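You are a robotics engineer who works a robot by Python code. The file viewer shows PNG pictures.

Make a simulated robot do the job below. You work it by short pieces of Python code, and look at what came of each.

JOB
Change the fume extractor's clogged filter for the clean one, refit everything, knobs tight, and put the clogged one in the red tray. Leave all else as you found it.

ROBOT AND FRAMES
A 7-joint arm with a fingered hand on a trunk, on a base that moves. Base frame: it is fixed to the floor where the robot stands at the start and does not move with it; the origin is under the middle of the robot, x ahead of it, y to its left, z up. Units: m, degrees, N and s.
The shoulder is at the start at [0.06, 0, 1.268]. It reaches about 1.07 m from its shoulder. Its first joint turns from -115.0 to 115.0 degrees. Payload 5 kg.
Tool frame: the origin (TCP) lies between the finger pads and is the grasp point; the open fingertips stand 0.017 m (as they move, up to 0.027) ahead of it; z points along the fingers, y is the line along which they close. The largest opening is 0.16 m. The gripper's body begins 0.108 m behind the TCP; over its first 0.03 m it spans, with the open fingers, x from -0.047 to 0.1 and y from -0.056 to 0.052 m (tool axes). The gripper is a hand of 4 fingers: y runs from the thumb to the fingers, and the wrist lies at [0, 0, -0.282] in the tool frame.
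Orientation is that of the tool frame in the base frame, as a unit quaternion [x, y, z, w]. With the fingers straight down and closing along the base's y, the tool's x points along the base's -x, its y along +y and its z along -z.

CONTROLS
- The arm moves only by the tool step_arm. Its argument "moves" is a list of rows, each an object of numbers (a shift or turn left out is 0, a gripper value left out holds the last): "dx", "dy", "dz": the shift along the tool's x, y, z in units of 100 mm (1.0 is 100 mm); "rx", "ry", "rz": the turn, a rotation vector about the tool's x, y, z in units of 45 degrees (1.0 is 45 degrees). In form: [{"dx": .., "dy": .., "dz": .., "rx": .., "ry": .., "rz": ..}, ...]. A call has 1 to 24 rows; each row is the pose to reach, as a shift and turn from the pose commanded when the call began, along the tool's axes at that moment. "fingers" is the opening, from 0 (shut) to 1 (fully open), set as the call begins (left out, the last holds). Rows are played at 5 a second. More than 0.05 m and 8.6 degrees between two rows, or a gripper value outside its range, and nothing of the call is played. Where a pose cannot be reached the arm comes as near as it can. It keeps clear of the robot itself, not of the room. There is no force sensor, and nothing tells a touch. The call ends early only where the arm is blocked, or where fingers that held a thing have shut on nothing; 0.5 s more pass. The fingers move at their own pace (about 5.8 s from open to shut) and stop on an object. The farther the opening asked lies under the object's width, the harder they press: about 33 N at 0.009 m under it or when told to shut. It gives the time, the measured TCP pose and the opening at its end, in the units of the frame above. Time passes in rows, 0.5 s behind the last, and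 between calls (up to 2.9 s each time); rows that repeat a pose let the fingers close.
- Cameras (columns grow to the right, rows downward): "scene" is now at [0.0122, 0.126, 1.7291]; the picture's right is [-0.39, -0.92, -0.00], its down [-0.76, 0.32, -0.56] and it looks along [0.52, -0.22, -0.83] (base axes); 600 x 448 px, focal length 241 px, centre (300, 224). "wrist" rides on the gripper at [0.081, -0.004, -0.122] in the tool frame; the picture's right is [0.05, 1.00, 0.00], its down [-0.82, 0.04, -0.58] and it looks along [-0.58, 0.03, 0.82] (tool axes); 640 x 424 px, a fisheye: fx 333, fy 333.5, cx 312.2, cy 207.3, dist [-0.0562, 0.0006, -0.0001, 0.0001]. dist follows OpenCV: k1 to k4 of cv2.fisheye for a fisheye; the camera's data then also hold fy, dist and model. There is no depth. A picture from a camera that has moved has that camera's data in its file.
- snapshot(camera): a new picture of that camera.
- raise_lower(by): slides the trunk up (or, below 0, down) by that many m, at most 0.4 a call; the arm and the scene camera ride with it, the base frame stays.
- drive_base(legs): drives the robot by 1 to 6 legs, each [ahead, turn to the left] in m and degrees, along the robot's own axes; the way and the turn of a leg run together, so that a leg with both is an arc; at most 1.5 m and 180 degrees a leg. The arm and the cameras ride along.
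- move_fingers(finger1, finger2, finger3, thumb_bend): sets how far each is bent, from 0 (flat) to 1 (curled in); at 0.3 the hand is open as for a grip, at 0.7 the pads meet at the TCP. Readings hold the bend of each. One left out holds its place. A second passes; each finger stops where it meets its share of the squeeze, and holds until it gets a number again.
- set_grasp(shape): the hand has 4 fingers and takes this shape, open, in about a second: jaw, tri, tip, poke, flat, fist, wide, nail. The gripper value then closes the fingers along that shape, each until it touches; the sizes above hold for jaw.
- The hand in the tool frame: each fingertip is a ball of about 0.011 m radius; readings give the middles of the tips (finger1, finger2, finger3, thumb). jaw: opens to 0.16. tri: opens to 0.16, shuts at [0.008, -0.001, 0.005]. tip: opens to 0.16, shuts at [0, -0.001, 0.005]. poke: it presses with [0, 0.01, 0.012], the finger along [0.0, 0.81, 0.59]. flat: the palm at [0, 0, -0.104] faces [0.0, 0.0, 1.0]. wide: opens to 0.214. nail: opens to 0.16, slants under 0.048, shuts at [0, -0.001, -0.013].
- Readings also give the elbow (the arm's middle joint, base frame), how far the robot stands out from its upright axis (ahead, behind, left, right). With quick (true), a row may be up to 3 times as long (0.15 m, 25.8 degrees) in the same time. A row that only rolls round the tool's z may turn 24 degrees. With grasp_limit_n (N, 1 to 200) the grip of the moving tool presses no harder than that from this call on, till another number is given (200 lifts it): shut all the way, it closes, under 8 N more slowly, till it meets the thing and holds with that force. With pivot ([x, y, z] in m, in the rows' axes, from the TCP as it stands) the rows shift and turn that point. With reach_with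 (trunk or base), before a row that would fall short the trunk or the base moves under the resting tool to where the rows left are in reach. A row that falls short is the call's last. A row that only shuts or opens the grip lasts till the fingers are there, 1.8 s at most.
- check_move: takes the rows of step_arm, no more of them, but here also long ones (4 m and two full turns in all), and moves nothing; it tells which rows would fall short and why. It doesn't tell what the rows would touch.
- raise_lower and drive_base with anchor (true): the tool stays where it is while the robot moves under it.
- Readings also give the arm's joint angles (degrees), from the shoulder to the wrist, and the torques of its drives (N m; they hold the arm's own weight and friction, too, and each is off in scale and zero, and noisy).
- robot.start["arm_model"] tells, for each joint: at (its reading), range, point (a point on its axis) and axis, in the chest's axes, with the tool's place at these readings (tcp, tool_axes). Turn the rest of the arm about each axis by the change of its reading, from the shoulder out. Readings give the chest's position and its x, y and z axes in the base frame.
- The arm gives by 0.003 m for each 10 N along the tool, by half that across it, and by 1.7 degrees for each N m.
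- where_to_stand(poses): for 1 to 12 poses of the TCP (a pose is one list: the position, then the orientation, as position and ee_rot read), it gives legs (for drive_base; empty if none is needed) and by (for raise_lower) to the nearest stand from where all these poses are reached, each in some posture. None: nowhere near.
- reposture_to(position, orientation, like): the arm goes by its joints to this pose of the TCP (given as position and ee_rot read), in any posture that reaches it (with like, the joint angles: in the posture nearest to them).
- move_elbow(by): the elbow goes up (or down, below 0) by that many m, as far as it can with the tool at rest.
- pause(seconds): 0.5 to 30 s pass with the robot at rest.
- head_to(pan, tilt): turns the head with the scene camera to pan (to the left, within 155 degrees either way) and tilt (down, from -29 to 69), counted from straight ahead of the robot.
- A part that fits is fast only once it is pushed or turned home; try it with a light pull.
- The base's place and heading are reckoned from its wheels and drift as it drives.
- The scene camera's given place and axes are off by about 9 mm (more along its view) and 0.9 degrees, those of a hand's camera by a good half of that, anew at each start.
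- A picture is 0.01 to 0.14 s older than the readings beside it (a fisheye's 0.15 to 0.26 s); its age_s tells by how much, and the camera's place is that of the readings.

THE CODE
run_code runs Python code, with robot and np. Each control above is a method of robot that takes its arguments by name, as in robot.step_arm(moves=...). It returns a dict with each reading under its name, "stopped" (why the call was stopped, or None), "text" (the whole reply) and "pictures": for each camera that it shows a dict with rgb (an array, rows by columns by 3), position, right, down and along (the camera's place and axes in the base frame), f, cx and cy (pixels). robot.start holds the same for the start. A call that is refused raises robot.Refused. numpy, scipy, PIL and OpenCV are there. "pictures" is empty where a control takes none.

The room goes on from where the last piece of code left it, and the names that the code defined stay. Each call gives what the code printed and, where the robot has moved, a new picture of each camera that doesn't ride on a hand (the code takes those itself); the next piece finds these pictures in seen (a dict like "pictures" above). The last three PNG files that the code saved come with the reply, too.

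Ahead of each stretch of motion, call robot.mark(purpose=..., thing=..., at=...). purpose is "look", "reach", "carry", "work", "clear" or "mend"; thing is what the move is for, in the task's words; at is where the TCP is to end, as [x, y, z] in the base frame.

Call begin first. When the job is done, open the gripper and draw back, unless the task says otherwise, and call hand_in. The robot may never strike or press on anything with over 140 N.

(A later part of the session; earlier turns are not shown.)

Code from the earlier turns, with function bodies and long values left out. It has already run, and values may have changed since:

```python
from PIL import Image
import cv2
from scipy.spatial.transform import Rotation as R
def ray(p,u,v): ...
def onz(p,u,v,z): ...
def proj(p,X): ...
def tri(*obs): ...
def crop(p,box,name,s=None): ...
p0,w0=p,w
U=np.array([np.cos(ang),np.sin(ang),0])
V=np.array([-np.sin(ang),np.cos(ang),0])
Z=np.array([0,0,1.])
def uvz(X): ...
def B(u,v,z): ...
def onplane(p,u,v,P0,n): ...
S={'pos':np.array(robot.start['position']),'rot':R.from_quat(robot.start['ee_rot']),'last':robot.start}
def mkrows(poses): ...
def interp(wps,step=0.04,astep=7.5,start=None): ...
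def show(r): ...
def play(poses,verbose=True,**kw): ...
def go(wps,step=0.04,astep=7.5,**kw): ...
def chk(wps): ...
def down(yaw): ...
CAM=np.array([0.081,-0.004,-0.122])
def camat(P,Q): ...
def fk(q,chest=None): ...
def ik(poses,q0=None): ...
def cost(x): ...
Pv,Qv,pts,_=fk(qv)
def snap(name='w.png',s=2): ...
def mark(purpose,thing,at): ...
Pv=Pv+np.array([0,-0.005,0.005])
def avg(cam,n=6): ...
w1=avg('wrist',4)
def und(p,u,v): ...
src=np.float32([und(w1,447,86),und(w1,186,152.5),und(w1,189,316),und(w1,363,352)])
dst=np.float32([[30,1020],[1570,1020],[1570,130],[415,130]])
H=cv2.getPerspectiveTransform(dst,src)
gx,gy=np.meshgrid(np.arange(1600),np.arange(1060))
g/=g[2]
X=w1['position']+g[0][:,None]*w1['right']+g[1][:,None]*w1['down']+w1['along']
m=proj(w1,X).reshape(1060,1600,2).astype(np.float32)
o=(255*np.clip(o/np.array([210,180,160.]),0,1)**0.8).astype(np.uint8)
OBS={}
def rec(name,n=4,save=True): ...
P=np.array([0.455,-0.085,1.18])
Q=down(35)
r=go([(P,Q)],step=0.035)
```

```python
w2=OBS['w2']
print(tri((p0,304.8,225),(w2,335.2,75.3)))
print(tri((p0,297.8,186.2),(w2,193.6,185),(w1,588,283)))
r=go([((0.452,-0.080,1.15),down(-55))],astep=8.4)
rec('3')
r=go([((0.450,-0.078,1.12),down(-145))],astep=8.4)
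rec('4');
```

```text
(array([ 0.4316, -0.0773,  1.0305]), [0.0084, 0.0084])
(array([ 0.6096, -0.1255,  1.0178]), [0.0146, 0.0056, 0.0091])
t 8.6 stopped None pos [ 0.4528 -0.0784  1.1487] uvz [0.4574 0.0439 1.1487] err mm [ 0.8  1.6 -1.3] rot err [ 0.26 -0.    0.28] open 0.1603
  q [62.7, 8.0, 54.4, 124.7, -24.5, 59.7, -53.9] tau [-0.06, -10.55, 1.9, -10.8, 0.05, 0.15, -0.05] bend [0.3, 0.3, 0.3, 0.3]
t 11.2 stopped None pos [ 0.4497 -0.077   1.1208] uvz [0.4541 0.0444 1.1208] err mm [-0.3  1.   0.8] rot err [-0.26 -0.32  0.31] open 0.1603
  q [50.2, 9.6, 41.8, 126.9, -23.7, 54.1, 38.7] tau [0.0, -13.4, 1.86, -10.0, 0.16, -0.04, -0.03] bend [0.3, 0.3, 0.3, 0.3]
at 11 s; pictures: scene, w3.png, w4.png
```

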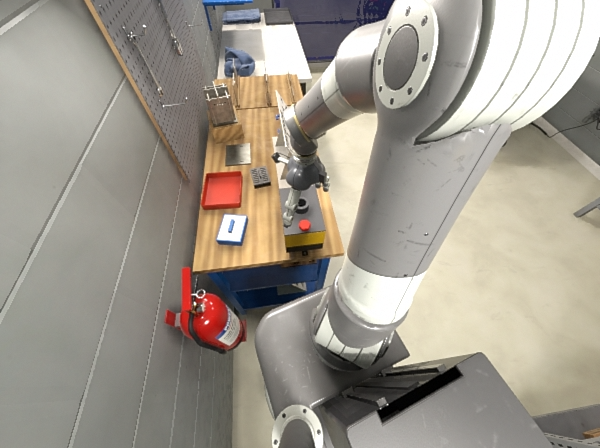

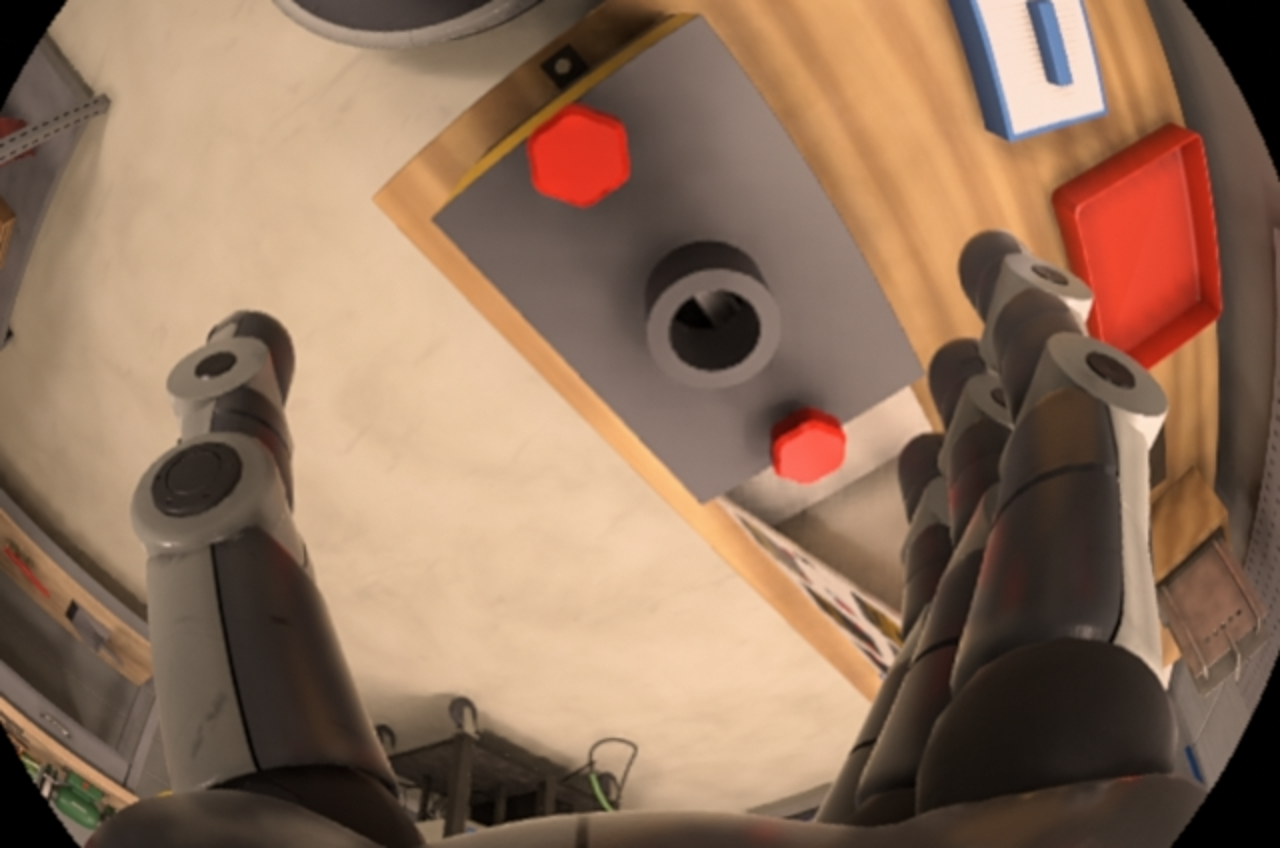

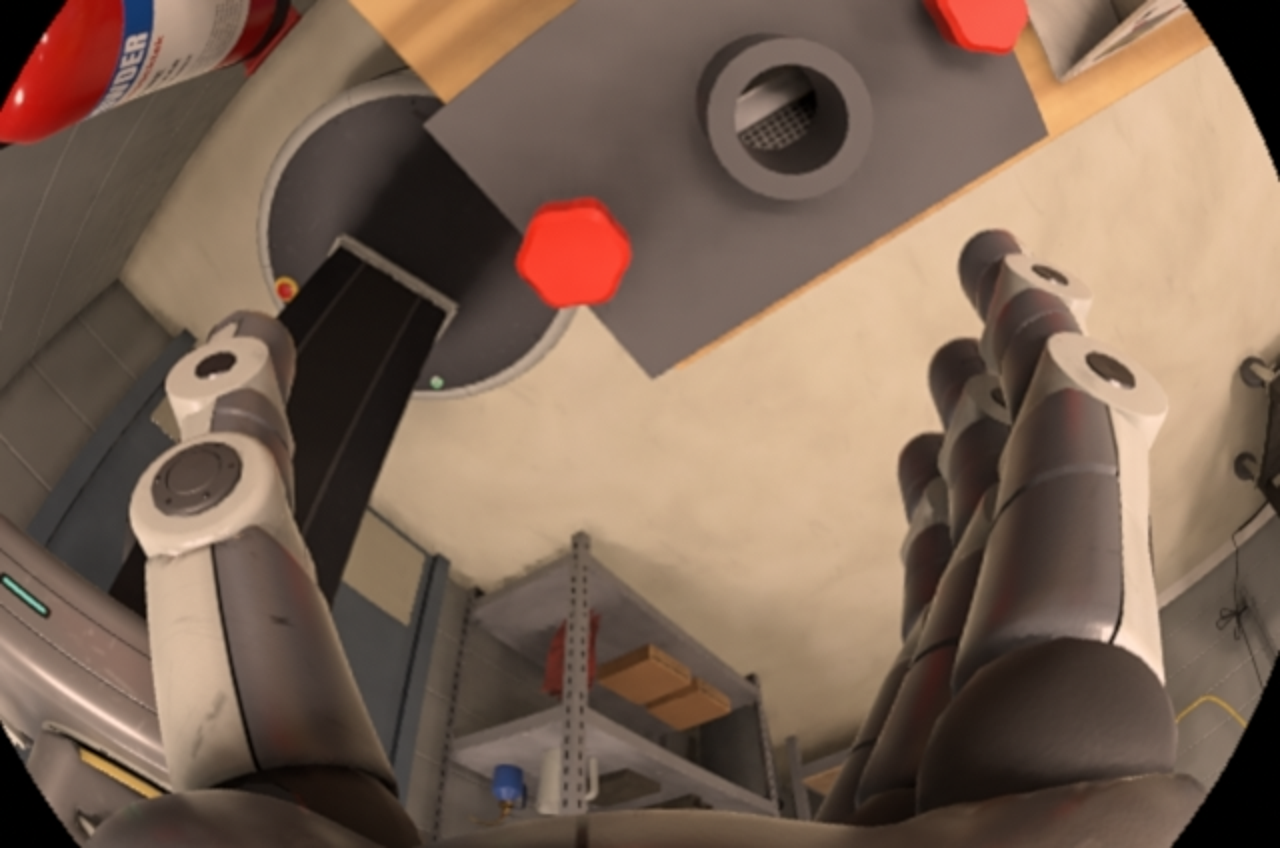

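```python
w3,w4=OBS['w3'],OBS['w4']
K,e=tri((w2,335.2,75.3),(w3,289.5,78),(w4,287,126.5));print(K,e)
r=go([((K[0],K[1],1.085),down(-260))],astep=8.4)
rec('5');
```

```text
[ 0.4274 -0.0753  0.9955] [0.0033, 0.0022, 0.0034]
t 14.4 stopped None pos [ 0.4269 -0.0737  1.085 ] uvz [0.4312 0.0416 1.085 ] err mm [-0.5  1.6  0. ] rot err [-0.16 -0.01  0.18] open 0.1603
  q [36.9, 9.2, 27.0, 132.2, -18.7, 46.4, 153.0] tau [0.53, -14.97, 1.69, -9.39, 0.05, 0.29, 0.0] bend [0.3, 0.3, 0.3, 0.3]
at 14 s; pictures: scene, w5.png
```

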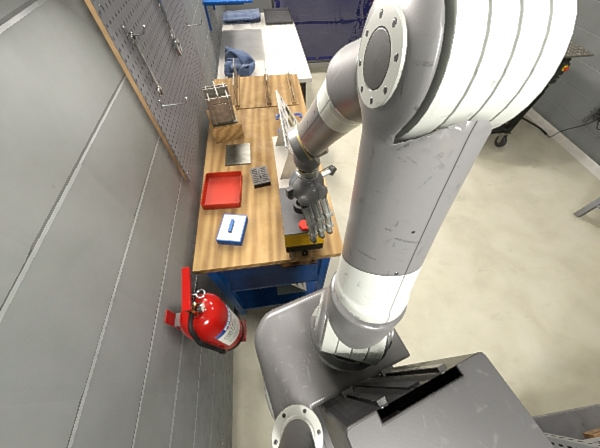

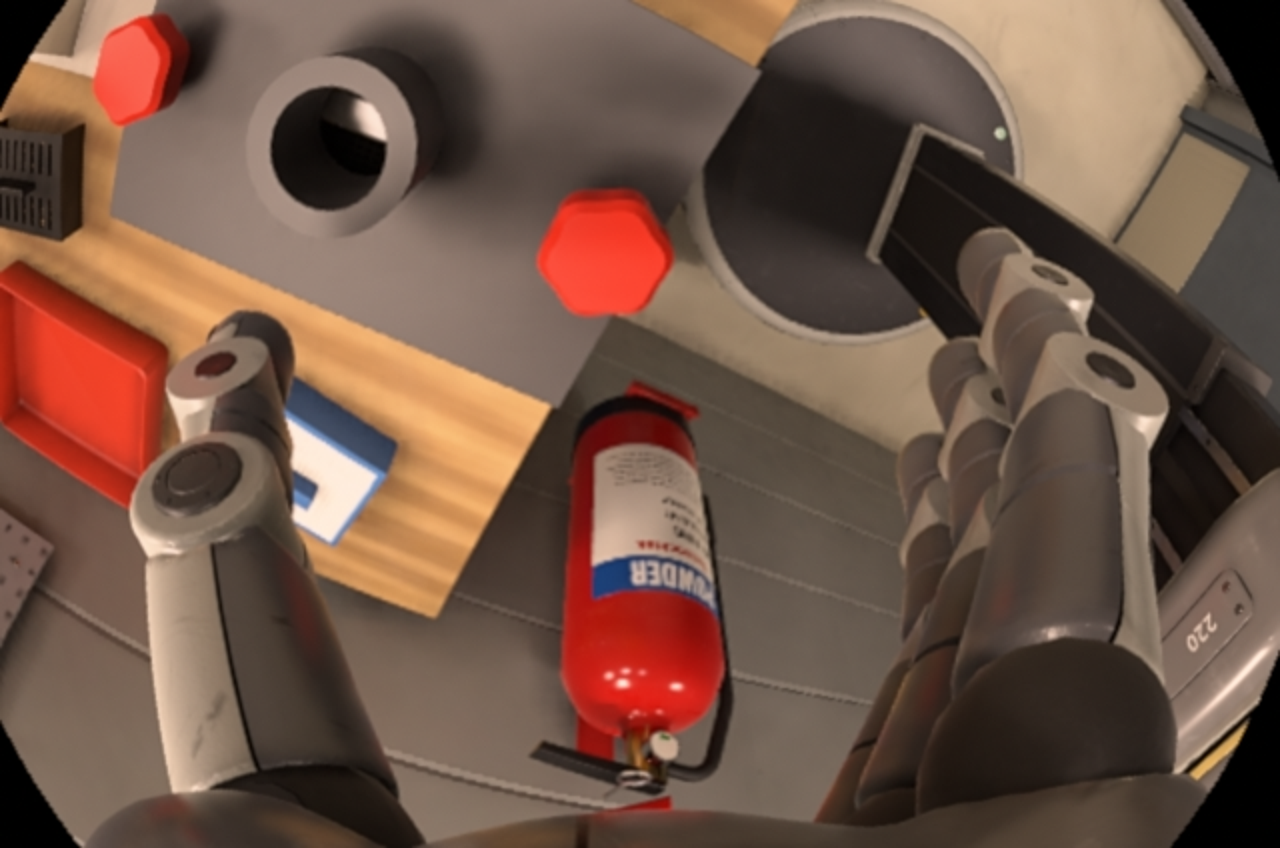

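```python
def camR(p): 
    M=np.stack([p['right'],p['down'],p['along']],1);return R.from_matrix(M)
for k in '12345':
    w=OBS['w'+k]
    Pf,Qf,_,_=fk(w['q'],chest=np.array([0,0,1.268]))
    print(k,'meas',w['Q'].inv().apply(w['position']-w['P']),np.degrees((w['Q'].inv()*camR(w)).as_rotvec()).round(2),'cmd',w['Qc'].inv().apply(w['position']-w['Pc']-[0,.0016,0]),np.degrees((w['Qc'].inv()*camR(w)).as_rotvec()).round(2),OBS['s'+k]['position'],OBS['s'+k]['along'])
print(S['last']['text'])
FE={
'A':dict(w2=(779,238),w3=(700,15),w4=(424,125),w5=(556,408),s1=(284.6,235.4)),
'B':dict(w2=(597,2),w3=(433,217),w4=(652,379),w5=(761,69),s1=(325.4,230.4)),
'C':dict(w2=(294,277),w3=(701,503),w4=(1048,133),s1=(316.2,185.2)),
'D':dict(w2=(470,448),w3=(923,374),w5=(111,214),s1=(279.4,189)),
'port':dict(w2=(508.5,275),w3=(714,329),w4=(790,118),w5=(331,146),s1=(301,202.8)),
'bolt':dict(w2=(689,77),w3=(563,66),s1=(304.8,252.8)),
'c1':dict(w3=(374,199),w0=(910,208),s1=(343.8,253.3)),
'c2':dict(w5=(436,617),w0=(1258.6,433.4),s1=(193,271)),
'fC':dict(w2=(656,456),w3=(1010,140),s1=(247.6,214.8)),
'fB':dict(w2=(803,402),w5=(388,473),s1=(241.6,242.2)),
'fA':dict(w2=(832,487),w5=(333,545),s1=(216.4,240.6)),
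'fD':dict(w2=(701,535),w3=(1107,114),s1=(223.6,213.8)),
'plac':dict(w1=(908,158),w2=(260,249),w3=(720,497),w4=(1060,79),w0=(746,602),s1=(318.4,188)),
'k1':dict(w2=(670.5,151.5),w3=(579,156.5),w4=(574,256),w5=(605,257)),
'k2':dict(w2=(385,374),w3=(812,452),w5=(128,70)),
}
from scipy.optimize import least_squares
def adj(p,dt,dr):
    q=dict(p);Rc=camR(p);q['position']=np.array(p['position'])+Rc.apply(dt);M=(Rc*R.from_rotvec(dr)).as_matrix()
    q['right'],q['down'],q['along']=M[:,0],M[:,1],M[:,2];return q
def px(k,uv): return np.array(uv,float)/(2 if k[0]=='w' else 1)
def BA(FE):
    names=list(FE);X0=[tri(*[(OBS[k],*px(k,uv)) for k,uv in FE[n].items()])[0] for n in names]
    views=sorted({k for n in names for k in FE[n]})
    def f(x,pr=False):
        X=x[12:].reshape(-1,3);res=[]
        cams={k:adj(OBS[k],*(x[0:6] if k[0]=='w' else x[6:12]).reshape(2,3)) for k in views}
        for i,n in enumerate(names):
            e={k:proj(cams[k],X[i])[0]-px(k,uv) for k,uv in FE[n].items()}
            res+=list(np.concatenate(list(e.values()))/0.5)
            if pr: print(n,X[i],uvz(X[i]),{k:v.round(1).tolist() for k,v in e.items()})
        return np.r_[res,x[0:3]/0.005,x[3:6]/0.009,x[6:9]/0.01,x[9:12]/0.016]
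    s=least_squares(f,np.r_[np.zeros(12),np.ravel(X0)],loss='soft_l1',x_scale=0.01)
    f(s.x,True);sd=np.sqrt(np.diag(np.linalg.inv(s.jac.T@s.jac)))
    print(s.x[:12],'\n',sd[:18])
    return s.x[:12],dict(zip(names,s.x[12:].reshape(-1,3)))
CAL,PT=BA(FE)
```

```text
1 meas [ 0.0824 -0.0038 -0.1232] [-28.18 -26.68  84.05] cmd [ 0.0813 -0.0046 -0.1235] [-28.11 -26.35  83.86] [0.0118 0.1257 1.7294] [ 0.5174 -0.218  -0.8275]
2 meas [ 0.0813 -0.0051 -0.1227] [-28.06 -26.71  84.11] cmd [ 0.0814 -0.0036 -0.1228] [-27.66 -26.78  84.15] [0.0122 0.1256 1.7294] [ 0.5172 -0.218  -0.8276]
3 meas [ 0.0807 -0.0051 -0.122 ] [-28.23 -26.75  84.15] cmd [ 0.0802 -0.0035 -0.1207] [-27.98 -27.03  84.35] [0.0123 0.1261 1.7289] [ 0.5171 -0.2182 -0.8276]
4 meas [ 0.081  -0.0026 -0.1202] [-28.06 -26.77  83.91] cmd [ 0.0811 -0.0024 -0.1205] [-28.46 -26.93  84.22] [0.012  0.1258 1.7295] [ 0.5173 -0.218  -0.8276]
5 meas [ 0.0821 -0.0044 -0.1229] [-27.92 -26.81  84.13] cmd [ 0.082  -0.004  -0.1229] [-28.03 -26.76  84.35] [0.0122 0.1259 1.7283] [ 0.5172 -0.2181 -0.8276]
time: 14.4
position: [0.4269, -0.0737, 1.085]
ee_rot: [0.765, -0.644, -0.001, 0.001]
opening: 0.1603
shape: jaw
bend: [0.3, 0.3, 0.3, 0.3]
fingertips: [[0.0302, 0.0906, 0.0059], [-0.0004, 0.0911, 0.0053], [-0.03, 0.0893, 0.0066], [0.0001, -0.0922, 0.0038]]
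joint angles: [36.9, 9.2, 27.0, 132.2, -18.7, 46.4, 153.0]
joint torques: [0.53, -14.97, 1.69, -9.39, 0.05, 0.29, 0.0]
elbow: [0.15, -0.0423, 1.6466]
joints allow a turn about the tool's z of: [20.0, -360.0]
trunk travel left (down, up): [-0.877, 0.113]
robot x, y, heading: [-0.0024, -0.0013, 0.1]
stands out: [0.536, 0.302, 0.345, 0.345]
chest position: [0.0006, 0.0001, 1.268]
chest axes: [[1.0, 0.0, 0.0], [0.0, 1.0, 0.0001], [0.0, -0.0001, 1.0]]
head pan, tilt: [-22.9, 55.9]
A [ 0.4347 -0.001   1.0098] [0.4195 0.1137 1.0098] {'w2': [-0.3, 0.1], 'w3': [0.3, -0.0], 'w4': [-0.1, -0.1], 'w5': [1.9, -0.1], 's1': [0.1, -1.0]}
B [ 0.3953 -0.1393  1.008 ] [ 0.418  -0.0301  1.008 ] {'w2': [1.2, -0.6], 'w3': [-0.3, 0.2], 'w4': [0.2, -0.1], 'w5': [-0.4, 0.0], 's1': [-0.3, -0.2]}
C [ 0.5979 -0.1952  1.0111] [ 0.6282 -0.0306  1.0111] {'w2': [-0.2, -0.5], 'w3': [1.0, 1.2], 'w4': [-0.5, 0.1], 's1': [-1.3, 0.2]}
D [ 0.6387 -0.0582  1.0084] [0.6314 0.1124 1.0084] {'w2': [-1.7, -1.1], 'w3': [1.7, 0.4], 'w5': [1.2, 0.5], 's1': [-0.1, -0.0]}
port [ 0.5164 -0.0988  1.0411] [0.5241 0.0409 1.0411] {'w2': [0.0, -1.2], 'w3': [-0.0, 0.1], 'w4': [0.0, -0.1], 'w5': [-0.3, 0.2], 's1': [0.1, 0.4]}
bolt [ 0.4021 -0.0673  0.8736] [0.4056 0.0412 0.8736] {'w2': [-0.0, -0.1], 'w3': [0.1, -0.1], 's1': [0.1, -0.1]}
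c1 [ 0.3437 -0.2162  0.8564] [ 0.3886 -0.1179  0.8564] {'w3': [0.0, -0.1], 'w0': [-0.0, 0.1], 's1': [0.6, 0.1]}
c2 [0.5076 0.3575 0.8575] [0.3953 0.4788 0.8575] {'w5': [0.6, -0.1], 'w0': [-0.4, 2.2], 's1': [-0.2, 0.2]}
fC [0.6371 0.0882 0.9096] [0.5912 0.2531 0.9096] {'w2': [-0.3, 0.7], 'w3': [-0.1, -0.3], 's1': [0.6, 0.6]}
fB [0.5348 0.1519 0.8972] [0.4758 0.2876 0.8972] {'w2': [-1.2, 0.1], 'w5': [1.0, 0.1], 's1': [-0.9, -0.3]}
fA [0.5822 0.2402 0.894 ] [0.4982 0.3853 0.894 ] {'w2': [-1.6, 0.2], 'w5': [2.1, 0.1], 's1': [-0.3, -0.2]}
fD [0.6814 0.1715 0.9101] [0.612  0.3453 0.9101] {'w2': [-1.3, -0.0], 'w3': [0.5, -1.6], 's1': [2.3, 0.0]}
plac [ 0.6926 -0.269   0.8646] [ 0.739  -0.0768  0.8646] {'w1': [0.0, -0.2], 'w2': [-1.6, -0.0], 'w3': [-3.6, -5.0], 'w4': [0.1, -3.4], 'w0': [0.4, 1.9], 's1': [0.2, -0.0]}
k1 [ 0.431  -0.0743  1.0343] [0.4354 0.0421 1.0343] {'w2': [-0.1, 0.1], 'w3': [0.4, 0.0], 'w4': [-0.4, 0.2], 'w5': [0.1, -0.2]}
k2 [ 0.6063 -0.123   1.0317] [0.6172 0.0413 1.0317] {'w2': [-0.7, -0.4], 'w3': [0.8, 0.7], 'w5': [1.4, 0.5]}
[ 0.0017  0.0132 -0.0043  0.0026  0.0008  0.015  -0.0031 -0.0131  0.
 -0.0212  0.0111  0.0046] 
 [0.0005 0.0019 0.002  0.0025 0.0017 0.0024 0.0064 0.0084 0.0058 0.0086
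 0.0069 0.0044 0.0004 0.0006 0.0032 0.0005 0.0006 0.0033]
at 14 s; pictures: none, as the robot has not moved
```

```python
from PIL import ImageDraw
def overlay(p,polys,name,box=None,s=2,gamma=1.0,cols=None):
    h,wd=p['rgb'].shape[:2]
    if box is None: box=(0,0,wd,h)
    rgb=(255*(p['rgb']/255.)**gamma).astype(np.uint8)
    im=Image.fromarray(rgb).crop(box);im=im.resize((im.size[0]*s,im.size[1]*s),Image.BICUBIC);dr=ImageDraw.Draw(im)
    for i,X in enumerate(polys):
        q=(proj(p,X)-np.array(box[:2]))*s;col=cols[i] if cols else (0,255,0)
        if len(q)==1: dr.line([q[0][0]-5,q[0][1],q[0][0]+5,q[0][1]],fill=col);dr.line([q[0][0],q[0][1]-5,q[0][0],q[0][1]+5],fill=col)
        else: dr.line([tuple(x) for x in q],fill=col)
    if name: im.save(name)
    return im
def circ(C,r,n=Z,N=48):
    n=np.array(n,float)/np.linalg.norm(n);e1=np.cross(n,[0,1,0.01]);e1/=np.linalg.norm(e1);e2=np.cross(n,e1);t=np.linspace(0,2*np.pi,N+1)[:,None]
    return np.array(C)+r*(np.cos(t)*e1+np.sin(t)*e2)
def ball(p,C,r=0.011): return circ(C,r,np.array(C)-p['position'])
TIPS=np.array([[0.03,0.091,0.006],[0,0.091,0.006],[-0.03,0.091,0.006],[0,-0.093,0.004]])
w=OBS['w3'];T=w['P']+w['Q'].apply(TIPS)
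overlay(w,[ball(w,t) for t in T],'a.png',box=(60,90,600,300),s=3,gamma=.7)
wc=adj(w,CAL[:3],CAL[3:6]);overlay(wc,[ball(wc,t) for t in T],'b.png',box=(60,90,600,300),s=3,gamma=.7);
```

```text
at 14 s; pictures: a.png, b.png
```

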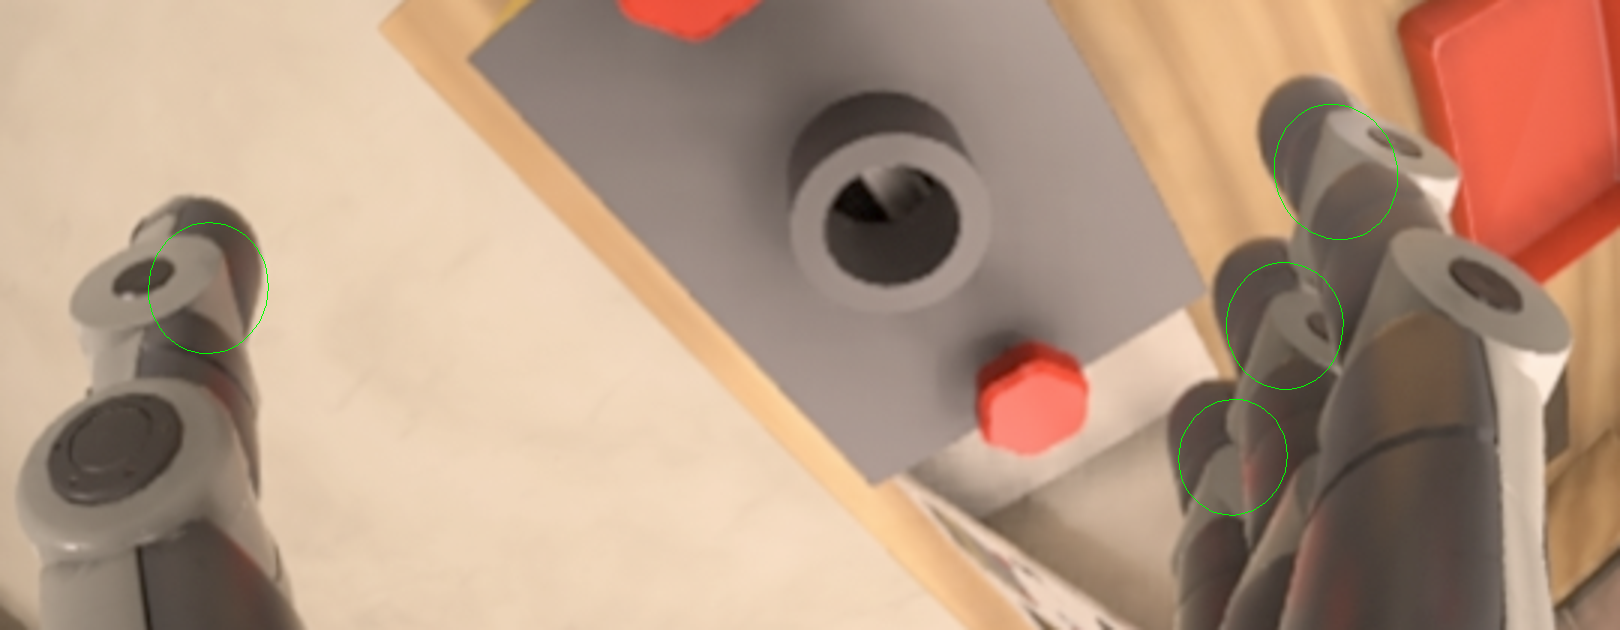

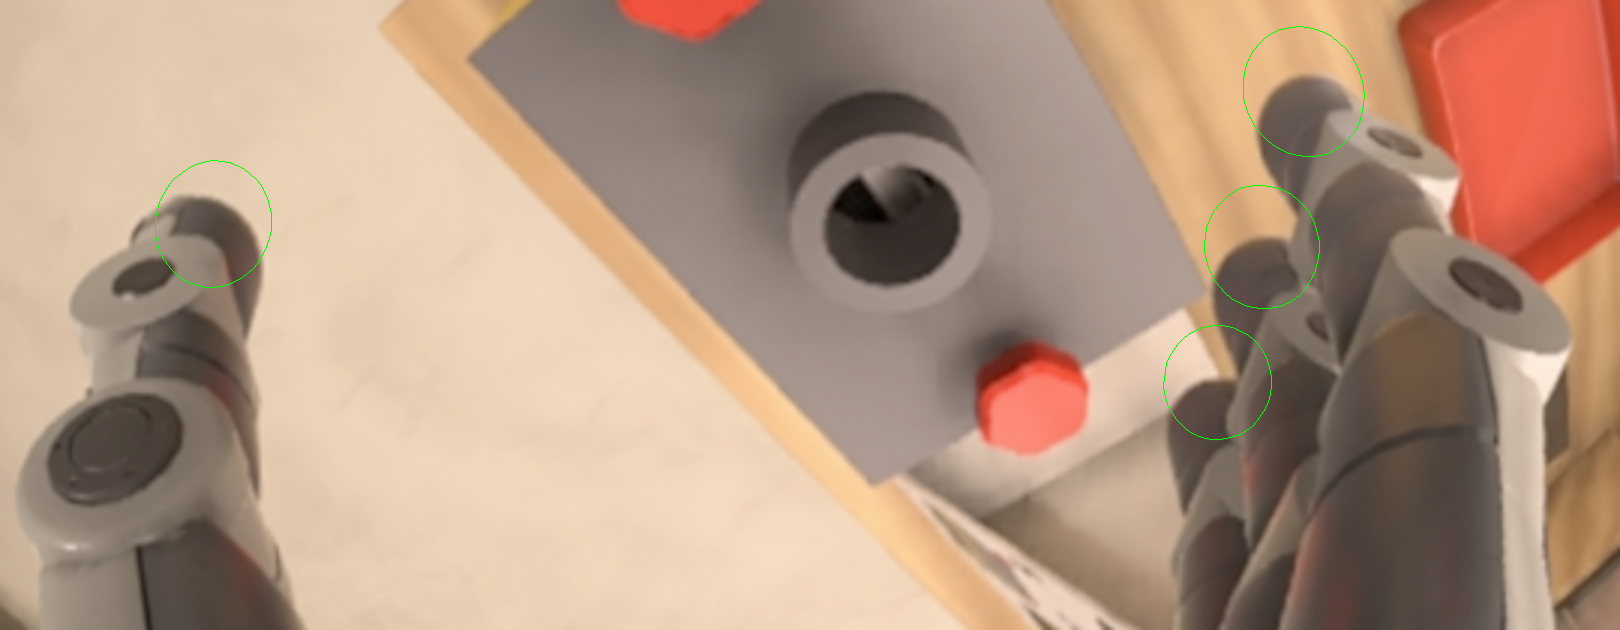

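```python
RC0=R.concatenate([OBS['w'+k]['Q'].inv()*camR(OBS['w'+k]) for k in '012345']).mean()
def toolpose(w):
    Q=R.concatenate([w['Q'],camR(w)*RC0.inv()]).mean()
    P=0.7*w['P']+0.3*(w['position']-Q.apply(CAM));return P,Q
def setcam(p,pos,Rc):
    q=dict(p);q['position']=pos;M=Rc.as_matrix();q['right'],q['down'],q['along']=M[:,0],M[:,1],M[:,2];return q
SP0=np.mean([OBS['s'+k]['position'] for k in '12345'],0);SR0=camR(OBS['s2'])
def cam(k,cal=None,dv=np.zeros(6)):
    cal=CAL if cal is None else cal;p=OBS[k]
    if k[0]=='s': return setcam(p,SP0+SR0.apply(cal[6:9])+p.get('dpos',0),SR0*R.from_rotvec(cal[9:12]))
    if 'tp' not in p: p['tp']=toolpose(p)
    P,Q=p['tp'];P=P+dv[:3];Q=Q*R.from_rotvec(dv[3:])
    return setcam(p,P+Q.apply(CAM+cal[:3]),Q*RC0*R.from_rotvec(cal[3:6]))
def toolcam(cal=None,p=None):
    cal=CAL if cal is None else cal
    return setcam(w0 if p is None else p,CAM+cal[:3],RC0*R.from_rotvec(cal[3:6]))
TIPPX=np.array([[1318,144],[1272,302],[1222,437],[202,263]])/3+[60,90]
FE['lamp']=dict(w4=(436,382),w5=(1000,133))
FE['plac']=dict(w1=(908,158),w2=(260,249),w0=(746,602),s1=(318.4,188))
FE['trayB']=dict(w2=(610,512),w3=(1078,207))
del FE['trayB']
def BA(FE,extra=None):
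    names=list(FE);X0=[tri(*[(OBS[k],*px(k,uv)) for k,uv in FE[n].items()])[0] for n in names]
    views=sorted({k for n in names for k in FE[n]});nv=len(views)
    def f(x,pr=False):
        dv=x[12:12+6*nv].reshape(-1,6);X=x[12+6*nv:].reshape(-1,3);res=[];D=dict(zip(names,X))
        for j,k in enumerate(views):
            ns=[n for n in names if k in FE[n]]
            e=proj(cam(k,x[:12],dv[j]),[D[n] for n in ns])-np.array([px(k,FE[n][k]) for n in ns])
            res+=list(e.ravel()/0.6)
            if pr: print(k,(dv[j]*1000).round(1),dict(zip(ns,e.round(1).tolist())))
        et=proj(toolcam(x[:12]),TIPS)-TIPPX
        if pr:
            print('tips',et.round(1).tolist())
            for n in names: print(n,D[n],uvz(D[n]))
        ex=[(D[n][2]-D['A'][2])/.0003 for n in 'BCD']+[(D[n][2]-D['fA'][2])/.0003 for n in ('fB','fC','fD')]+[(D['c1'][2]-D['c2'][2])/.0005,(D['k1'][2]-D['k2'][2])/.001]
        return np.r_[res,et.ravel()/2,ex,(dv/np.r_[[.0005]*3,[.0012]*3]).ravel(),x[0:3]/0.005,x[3:6]/0.009,x[6:9]/0.01,x[9:12]/0.016]
    s=least_squares(f,np.r_[np.zeros(12+6*nv),np.ravel(X0)],loss='soft_l1',f_scale=2,x_scale=0.01)
    f(s.x,True);sd=np.sqrt(np.diag(np.linalg.inv(s.jac.T@s.jac)))
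    print(s.x[:12],'\n',sd[:12],sd[12+6*nv:15+6*nv])
    return s.x[:12],dict(zip(names,s.x[12+6*nv:].reshape(-1,3)))
CAL,PT=BA(FE)
```

```text
s1 [ 0.  0.  0. -0. -0. -0.] {'A': [-0.1, -0.5], 'B': [0.2, -0.0], 'C': [-0.7, 0.2], 'D': [-0.0, -0.1], 'port': [0.2, 0.5], 'bolt': [0.2, -0.1], 'c1': [0.5, -0.2], 'c2': [-0.3, 0.3], 'fC': [-0.2, 1.0], 'fB': [-0.7, -0.5], 'fA': [0.1, -0.9], 'fD': [0.8, 0.2], 'plac': [0.1, 0.1]}
w0 [ 0.5 -0.2  0.   0.3 -0.6  1.4] {'c1': [-0.2, 0.5], 'c2': [-0.6, 0.4], 'plac': [-0.2, -0.0]}
w1 [-0.3 -0.1 -0.1 -0.2  0.3 -0.2] {'plac': [0.4, -0.3]}
w2 [ 0.2 -0.2  0.2  1.5  0.1  3.9] {'A': [0.5, 0.6], 'B': [0.9, -0.4], 'C': [-0.8, -0.1], 'D': [-0.8, -0.8], 'port': [0.2, -0.3], 'bolt': [0.1, -0.1], 'fC': [-0.5, 0.1], 'fB': [-0.1, -0.3], 'fA': [-0.6, 0.1], 'fD': [-1.5, -0.4], 'plac': [-0.0, 1.1], 'k1': [0.4, 0.3], 'k2': [-0.2, 0.4]}
w3 [-0.   0.   1.1 -0.5  0.3 -0.5] {'A': [0.5, 0.0], 'B': [-0.6, 0.8], 'C': [0.2, 0.4], 'D': [0.6, 0.2], 'port': [-0.4, -0.1], 'bolt': [0.1, 0.0], 'c1': [-0.4, -0.6], 'fC': [-0.0, -0.2], 'fD': [1.1, -1.1], 'k1': [0.1, -0.1], 'k2': [-0.3, 0.4]}
w4 [ 0.2 -0.  -0.5 -0.2  0.4 -0.4] {'A': [0.2, -0.1], 'B': [0.5, -0.1], 'C': [-0.9, -0.0], 'port': [-0.0, -0.0], 'k1': [-0.1, 0.0], 'lamp': [0.4, -0.4]}
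w5 [-0.5  0.5 -0.5 -1.3 -0.6 -3.1] {'A': [0.9, -0.7], 'B': [-0.5, 0.5], 'D': [0.3, 0.5], 'port': [-0.6, -0.0], 'c2': [0.4, -0.1], 'fB': [0.1, 0.1], 'fA': [0.7, 0.5], 'k1': [0.0, -0.5], 'k2': [0.4, 0.3], 'lamp': [0.4, 0.3]}
tips [[0.7, -1.5], [-0.1, -2.0], [-0.0, -2.3], [-2.7, 1.1]]
A [0.4335 0.0022 0.9936] [0.4176 0.1165 0.9936]
B [ 0.3941 -0.1408  0.9935] [ 0.4173 -0.0318  0.9935]
C [ 0.6038 -0.1982  0.9936] [ 0.6347 -0.0319  0.9936]
D [ 0.6427 -0.0557  0.9936] [0.6346 0.1159 0.9936]
port [ 0.5186 -0.0983  1.0252] [0.5262 0.042  1.0252]
bolt [ 0.4014 -0.0666  0.8575] [0.4048 0.0417 0.8575]
c1 [ 0.343  -0.2161  0.8461] [ 0.3878 -0.1179  0.8461]
c2 [0.5024 0.3651 0.8462] [0.3883 0.4847 0.8462]
fC [0.6456 0.097  0.8852] [0.5971 0.2639 0.8852]
fB [0.5332 0.1561 0.8852] [0.4731 0.2913 0.8852]
fA [0.5803 0.2442 0.8852] [0.4953 0.3887 0.8852]
fD [0.6928 0.1854 0.8852] [0.6193 0.3617 0.8852]
plac [ 0.6968 -0.2668  0.8505] [ 0.7425 -0.0735  0.8505]
k1 [ 0.43   -0.0736  1.018 ] [0.4342 0.0425 1.018 ]
k2 [ 0.6102 -0.1226  1.0174] [0.6209 0.0428 1.0174]
lamp [-0.2015 -0.1596  0.2422] [-0.1523 -0.2072  0.2422]
[-0.0035  0.0009 -0.002  -0.0058  0.0065  0.0104  0.0011 -0.0039 -0.0018
 -0.0195  0.0047 -0.002 ] 
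 [0.0008 0.0005 0.0009 0.0021 0.0019 0.0023 0.006  0.0066 0.0045 0.0067
 0.0062 0.0042] [0.0005 0.0007 0.0017]
at 14 s; pictures: none, as the robot has not moved
```

```python
def tile(ims,name,nc=3):
    W=max(i.size[0] for i in ims);Hh=max(i.size[1] for i in ims);nr=(len(ims)+nc-1)//nc
    o=Image.new('RGB',(W*nc,Hh*nr))
    for i,im in enumerate(ims): o.paste(im,((i%nc)*W,(i//nc)*Hh))
    o.save(name)
def around(k,X,polys=[],h=45,s=6,gamma=.8,cols=None):
    c=cam(k) if isinstance(k,str) else k;u,v=proj(c,X)[0].round().astype(int);return overlay(c,polys,None,box=(u-h,v-h,u+h,v+h),s=s,gamma=gamma,cols=cols)
tile([around('w1',PT['k2']),around('w5',PT['k2']),around('w3',PT['k2']),around('w2',PT['k1']),around('w4',PT['k1']),around('w5',PT['k1'])],'a.png')
```

```text
at 14 s; pictures: a.png
```

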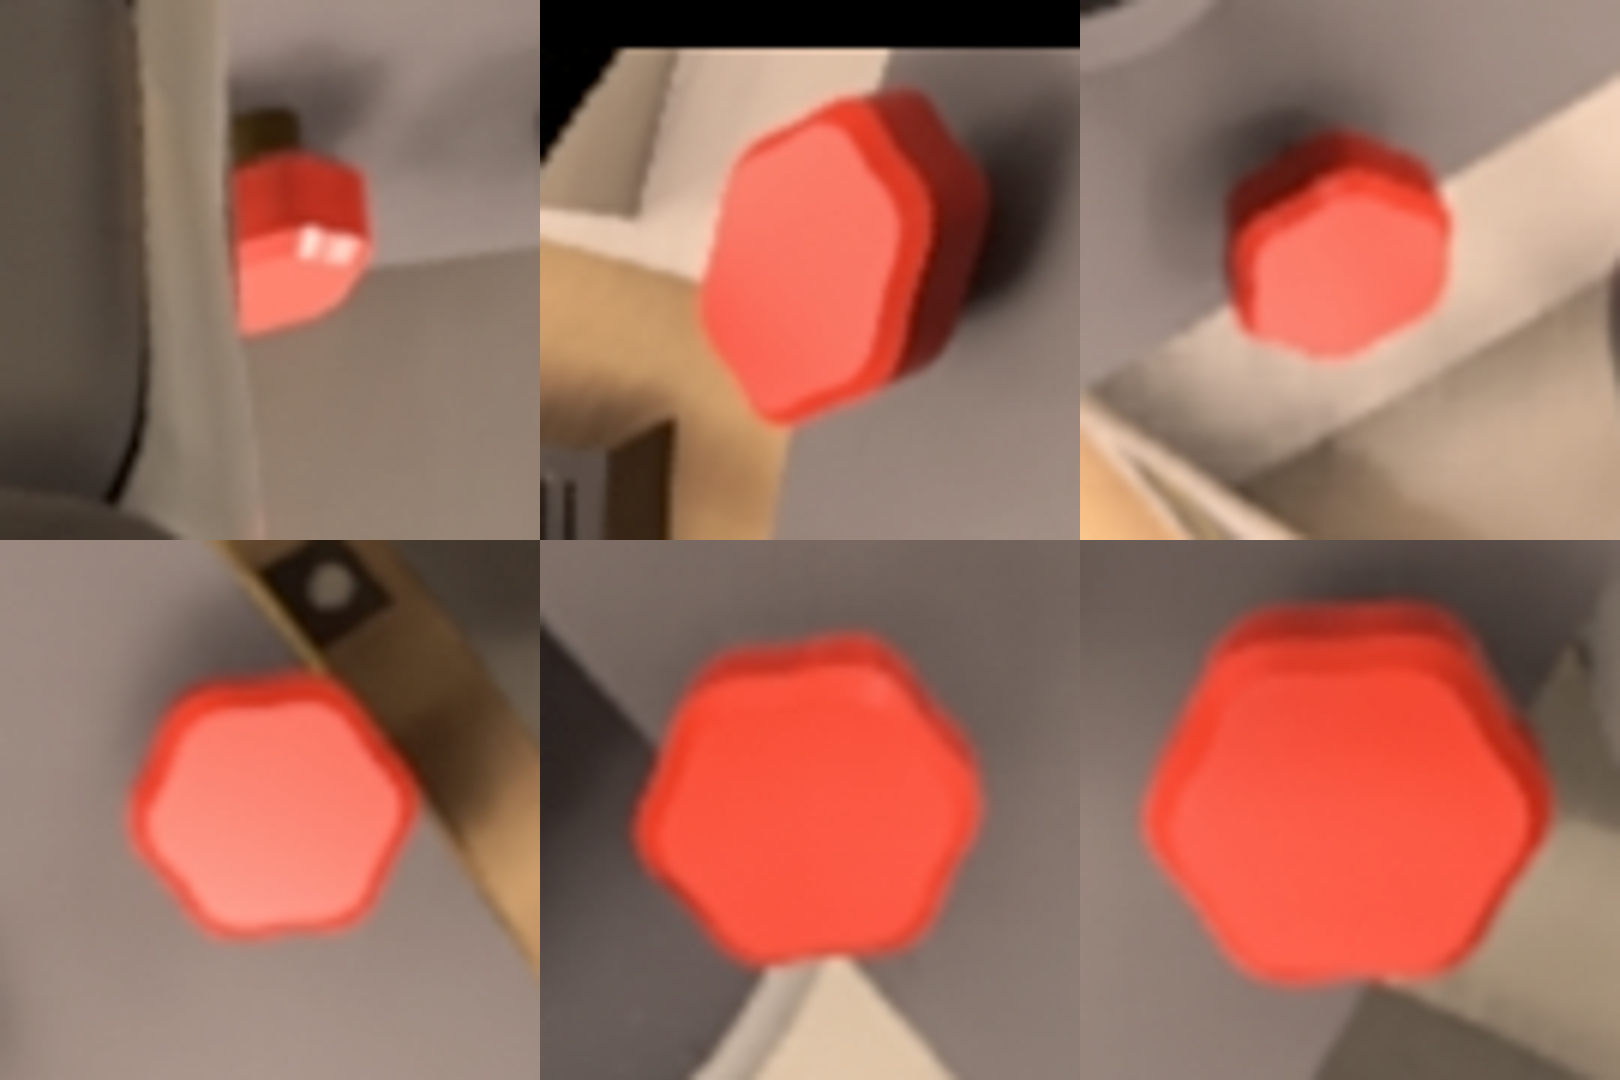

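```python
from scipy import ndimage as ndi
def redcontour(c,X,h=70,up=4):
    u,v=proj(c,X)[0].round().astype(int);x0,y0=max(0,u-h),max(0,v-h)
    im=c['rgb'][y0:v+h,x0:u+h].astype(np.float32);im=cv2.resize(im,None,fx=up,fy=up,interpolation=cv2.INTER_CUBIC)
    s=(im[...,0]-im[...,1])/(im[...,0]+im[...,1]+10)-0.6*np.maximum(0,(im[...,1]-im[...,2])/(im[...,1]+im[...,2]+10)-0.08)
    m=ndi.binary_fill_holes(s>0.27);lab,n=ndi.label(ndi.binary_opening(m,iterations=3));l=lab[(v-y0)*up,(u-x0)*up]
    cs,_=cv2.findContours((lab==l).astype(np.uint8),cv2.RETR_EXTERNAL,cv2.CHAIN_APPROX_NONE)
    return (max(cs,key=len)[:,0,:]+.5)/up+[x0,y0]
TH=np.linspace(0,2*np.pi,121)
def knobrings(x,y,zt,phi,r0=0.019,am=0.001,hh=0.016,ch=0.002):
    rr=r0+am*np.cos(6*(TH-np.radians(phi)))
    return [np.stack([x+(rr-dr)*np.cos(TH),y+(rr-dr)*np.sin(TH),0*TH+z],1) for dr,z in ((ch,zt),(0,zt-ch),(0,zt-hh))]
DIRS=np.stack([np.cos(TH[:-1:2]),np.sin(TH[:-1:2])],0)
data=[(0,k) for k in ('w2','w3','w4','w5')]+[(1,k) for k in ('w2','w3','w5')]
sup=[(redcontour(cam(k),PT['k%d'%(i+1)])@DIRS).max(0) for i,k in data]
def f(x):
    return np.concatenate([(proj(cam(k),np.vstack(knobrings(x[3*i],x[3*i+1],x[6],x[3*i+2]*1000,*x[7:10])))@DIRS).max(0)-s for (i,k),s in zip(data,sup)])
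best=min((least_squares(f,[*PT['k1'][:2],.01,*PT['k2'][:2],ph,1.02,.019,.001,.016],x_scale=.001) for ph in (0,.02,.04)),key=lambda s:s.cost)
x=best.x;print(x,np.std(best.fun));KF=x.copy()
k1r=knobrings(x[0],x[1],x[6],x[2]*1000,*x[7:10]);k2r=knobrings(x[3],x[4],x[6],x[5]*1000,*x[7:10])+[circ([x[3],x[4],.9936],.009)]
tile([around('w1',PT['k2'],k2r),around('w5',PT['k2'],k2r),around('w3',PT['k2'],k2r),around('w2',PT['k1'],k1r),around('w4',PT['k1'],k1r),around('w5',PT['k1'],k1r)],'a.png')
print(uvz(np.r_[x[0:2],x[6]]),uvz(np.r_[x[3:5],x[6]]))
# placard's top near corner
print(uvz(onplane(cam('s1'),285.4,146.4,PT['plac'],U)))
```

```text
[ 0.4299 -0.0737  0.0143  0.6074 -0.1225  0.0157  1.0221  0.0204  0.0008
  0.0133] 0.8542867589022832
[0.4341 0.0424 1.0221] [0.6182 0.0422 1.0221]
[0.7425 0.0751 1.1132]
at 14 s; pictures: a.png
```

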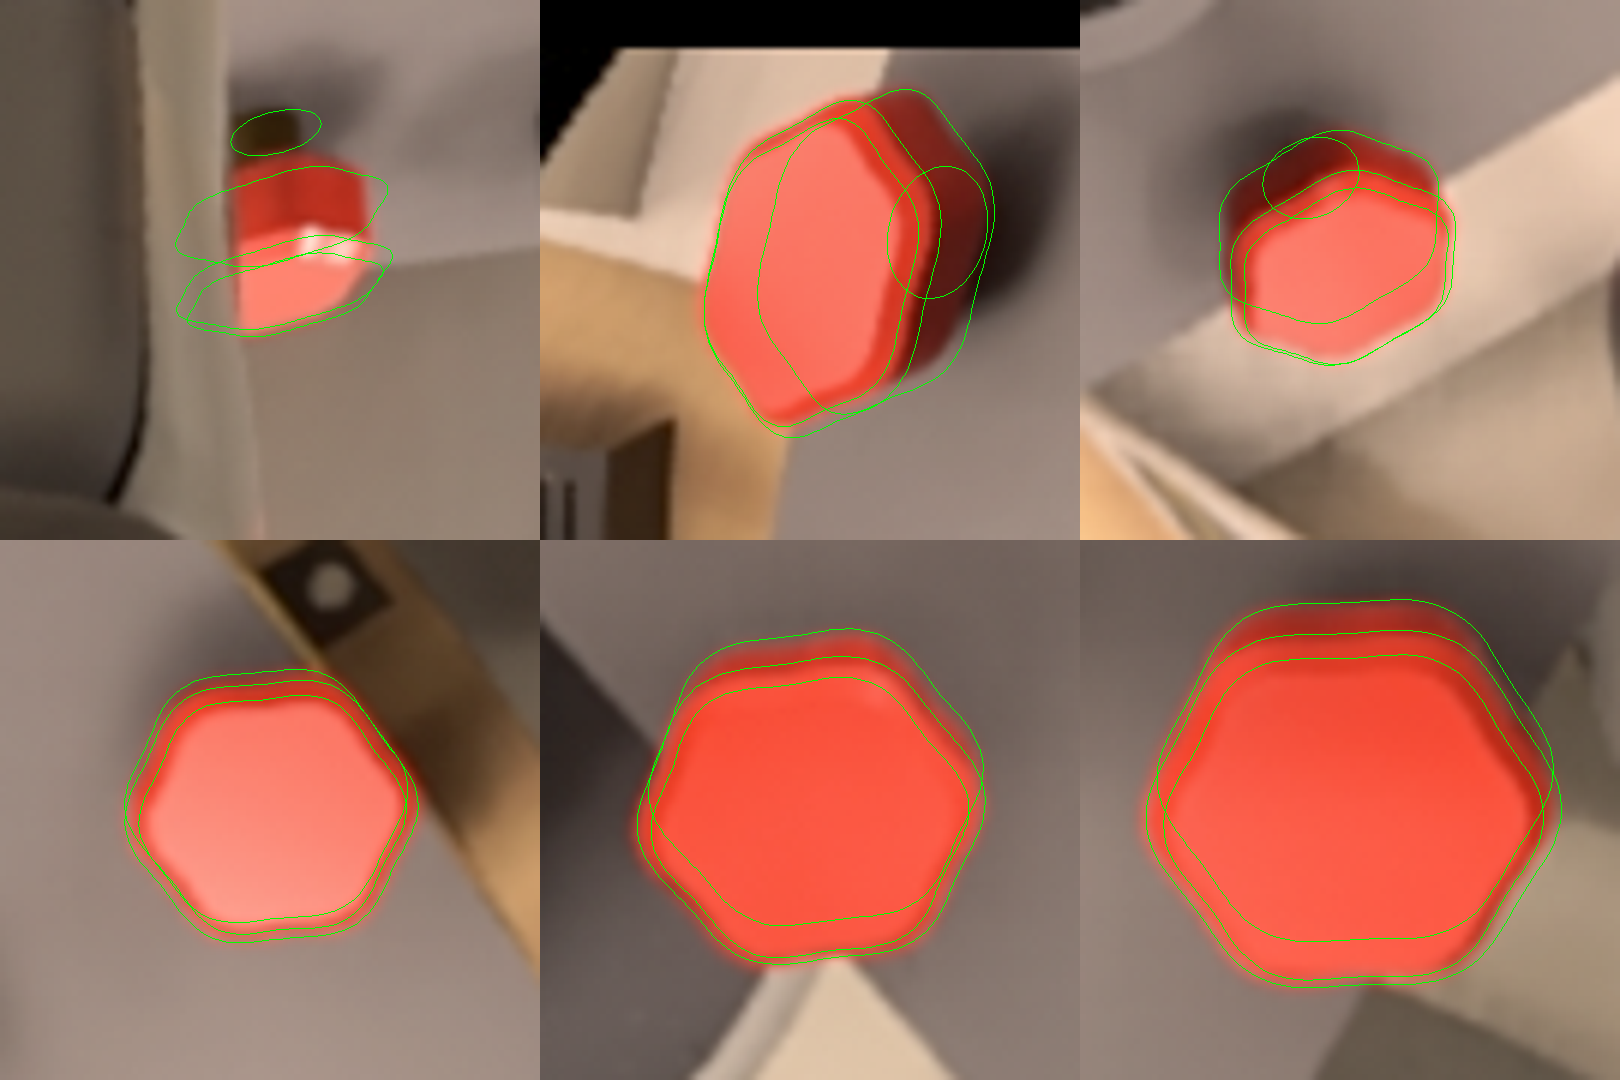

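```python
def ortho(c,z,ur,vr,res=0.0007,gamma=.8,grid=0.05,polys=[]):
    us=np.arange(ur[1],ur[0],-res);vs=np.arange(vr[1],vr[0],-res)
    VV,UU=np.meshgrid(vs,us);X=UU.reshape(-1,1)*U+VV.reshape(-1,1)*V+z*Z
    m=(proj(c,X)-0.5).reshape(len(us),len(vs),2).astype(np.float32)
    o=cv2.remap(c['rgb'],m[...,0],m[...,1],cv2.INTER_CUBIC);im=Image.fromarray((255*(o/255.)**gamma).astype(np.uint8));dr=ImageDraw.Draw(im)
    if grid:
        for u in np.arange(np.ceil(ur[0]/grid)*grid,ur[1],grid):
            dr.text((2,(ur[1]-u)/res),'%.3f'%u,fill=(0,255,255))
            for v in np.arange(np.ceil(vr[0]/grid)*grid,vr[1],grid):
                x,y=(vr[1]-v)/res,(ur[1]-u)/res;dr.line([x-3,y,x+3,y],fill=(0,255,255));dr.line([x,y-3,x,y+3],fill=(0,255,255));dr.text((x,2),'%.3f'%v,fill=(0,255,255))
    for X in polys: dr.line([((vr[1]-x@V)/res,(ur[1]-x@U)/res) for x in X],fill=(0,255,0))
    return im
tile([ortho(cam(k),.846,(.35,1.1),(-.14,.52),res=.0008) for k in ('s1','w2')],'a.png',2)
```

```text
at 14 s; pictures: a.png
```

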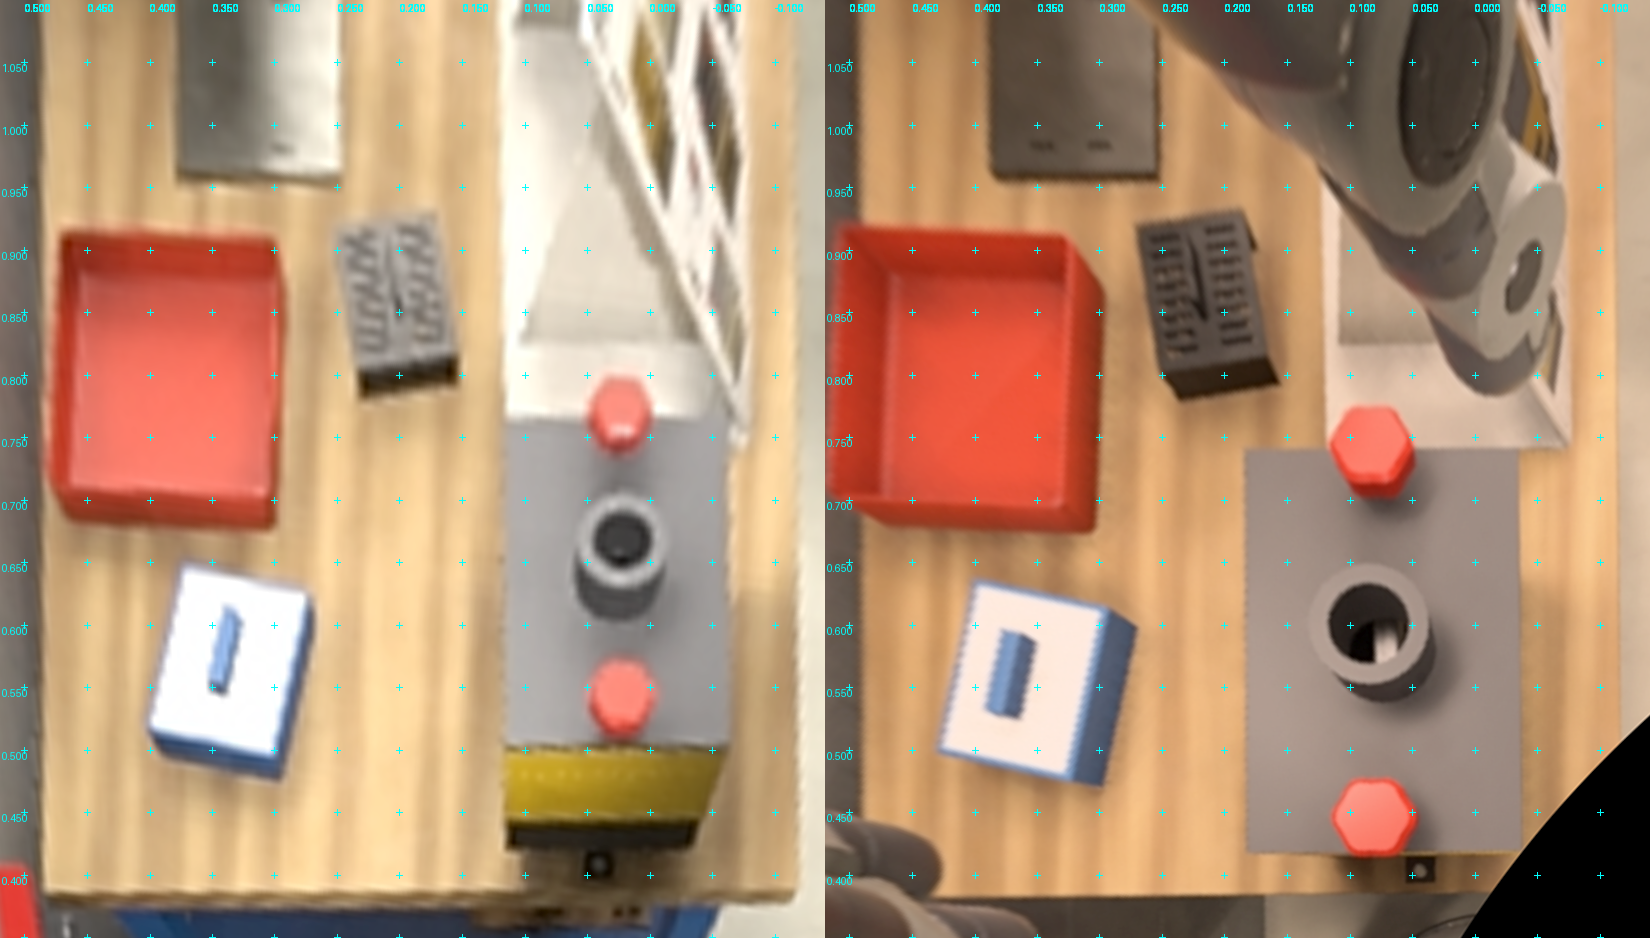

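```python
S['pos']=S['pos']+np.array([0,0.0016,0])
K1=np.array([0.4299,-0.0737,1.013]);K2=np.array([0.6080,-0.1225,1.013])
print('extinguisher gauge',uvz(tri((cam('w5'),663/2,746/2),(cam('s1'),200.8,307.3))[0]))
def fo(w): return float(np.clip(w/0.16,0,1))
mark('reach','near knob',K1+[0,0,.012])
r=go([((K1[0],K1[1],1.06),down(-225.5))],astep=2.2,fingers=fo(0.052))
print(r['fingertips']);rec('6');
```

```text
extinguisher gauge [0.207  0.3955 0.9733]
t 17.8 stopped None pos [ 0.4291 -0.0749  1.0588] uvz [0.4337 0.041  1.0588] err mm [-0.8 -1.2 -1.2] rot err [-0.21  0.09  0.04] open 0.053
  q [38.8, 13.3, 29.6, 132.9, -22.3, 42.0, 124.0] tau [0.82, -15.4, 2.17, -8.72, 0.03, 0.14, -0.05] bend [0.57, 0.57, 0.57, 0.57]
[[0.0298, 0.0361, 0.0061], [0.0004, 0.0361, 0.0061], [-0.0297, 0.0363, 0.0062], [0.0003, -0.0381, 0.0032]]
at 18 s; pictures: scene, w6.png
```

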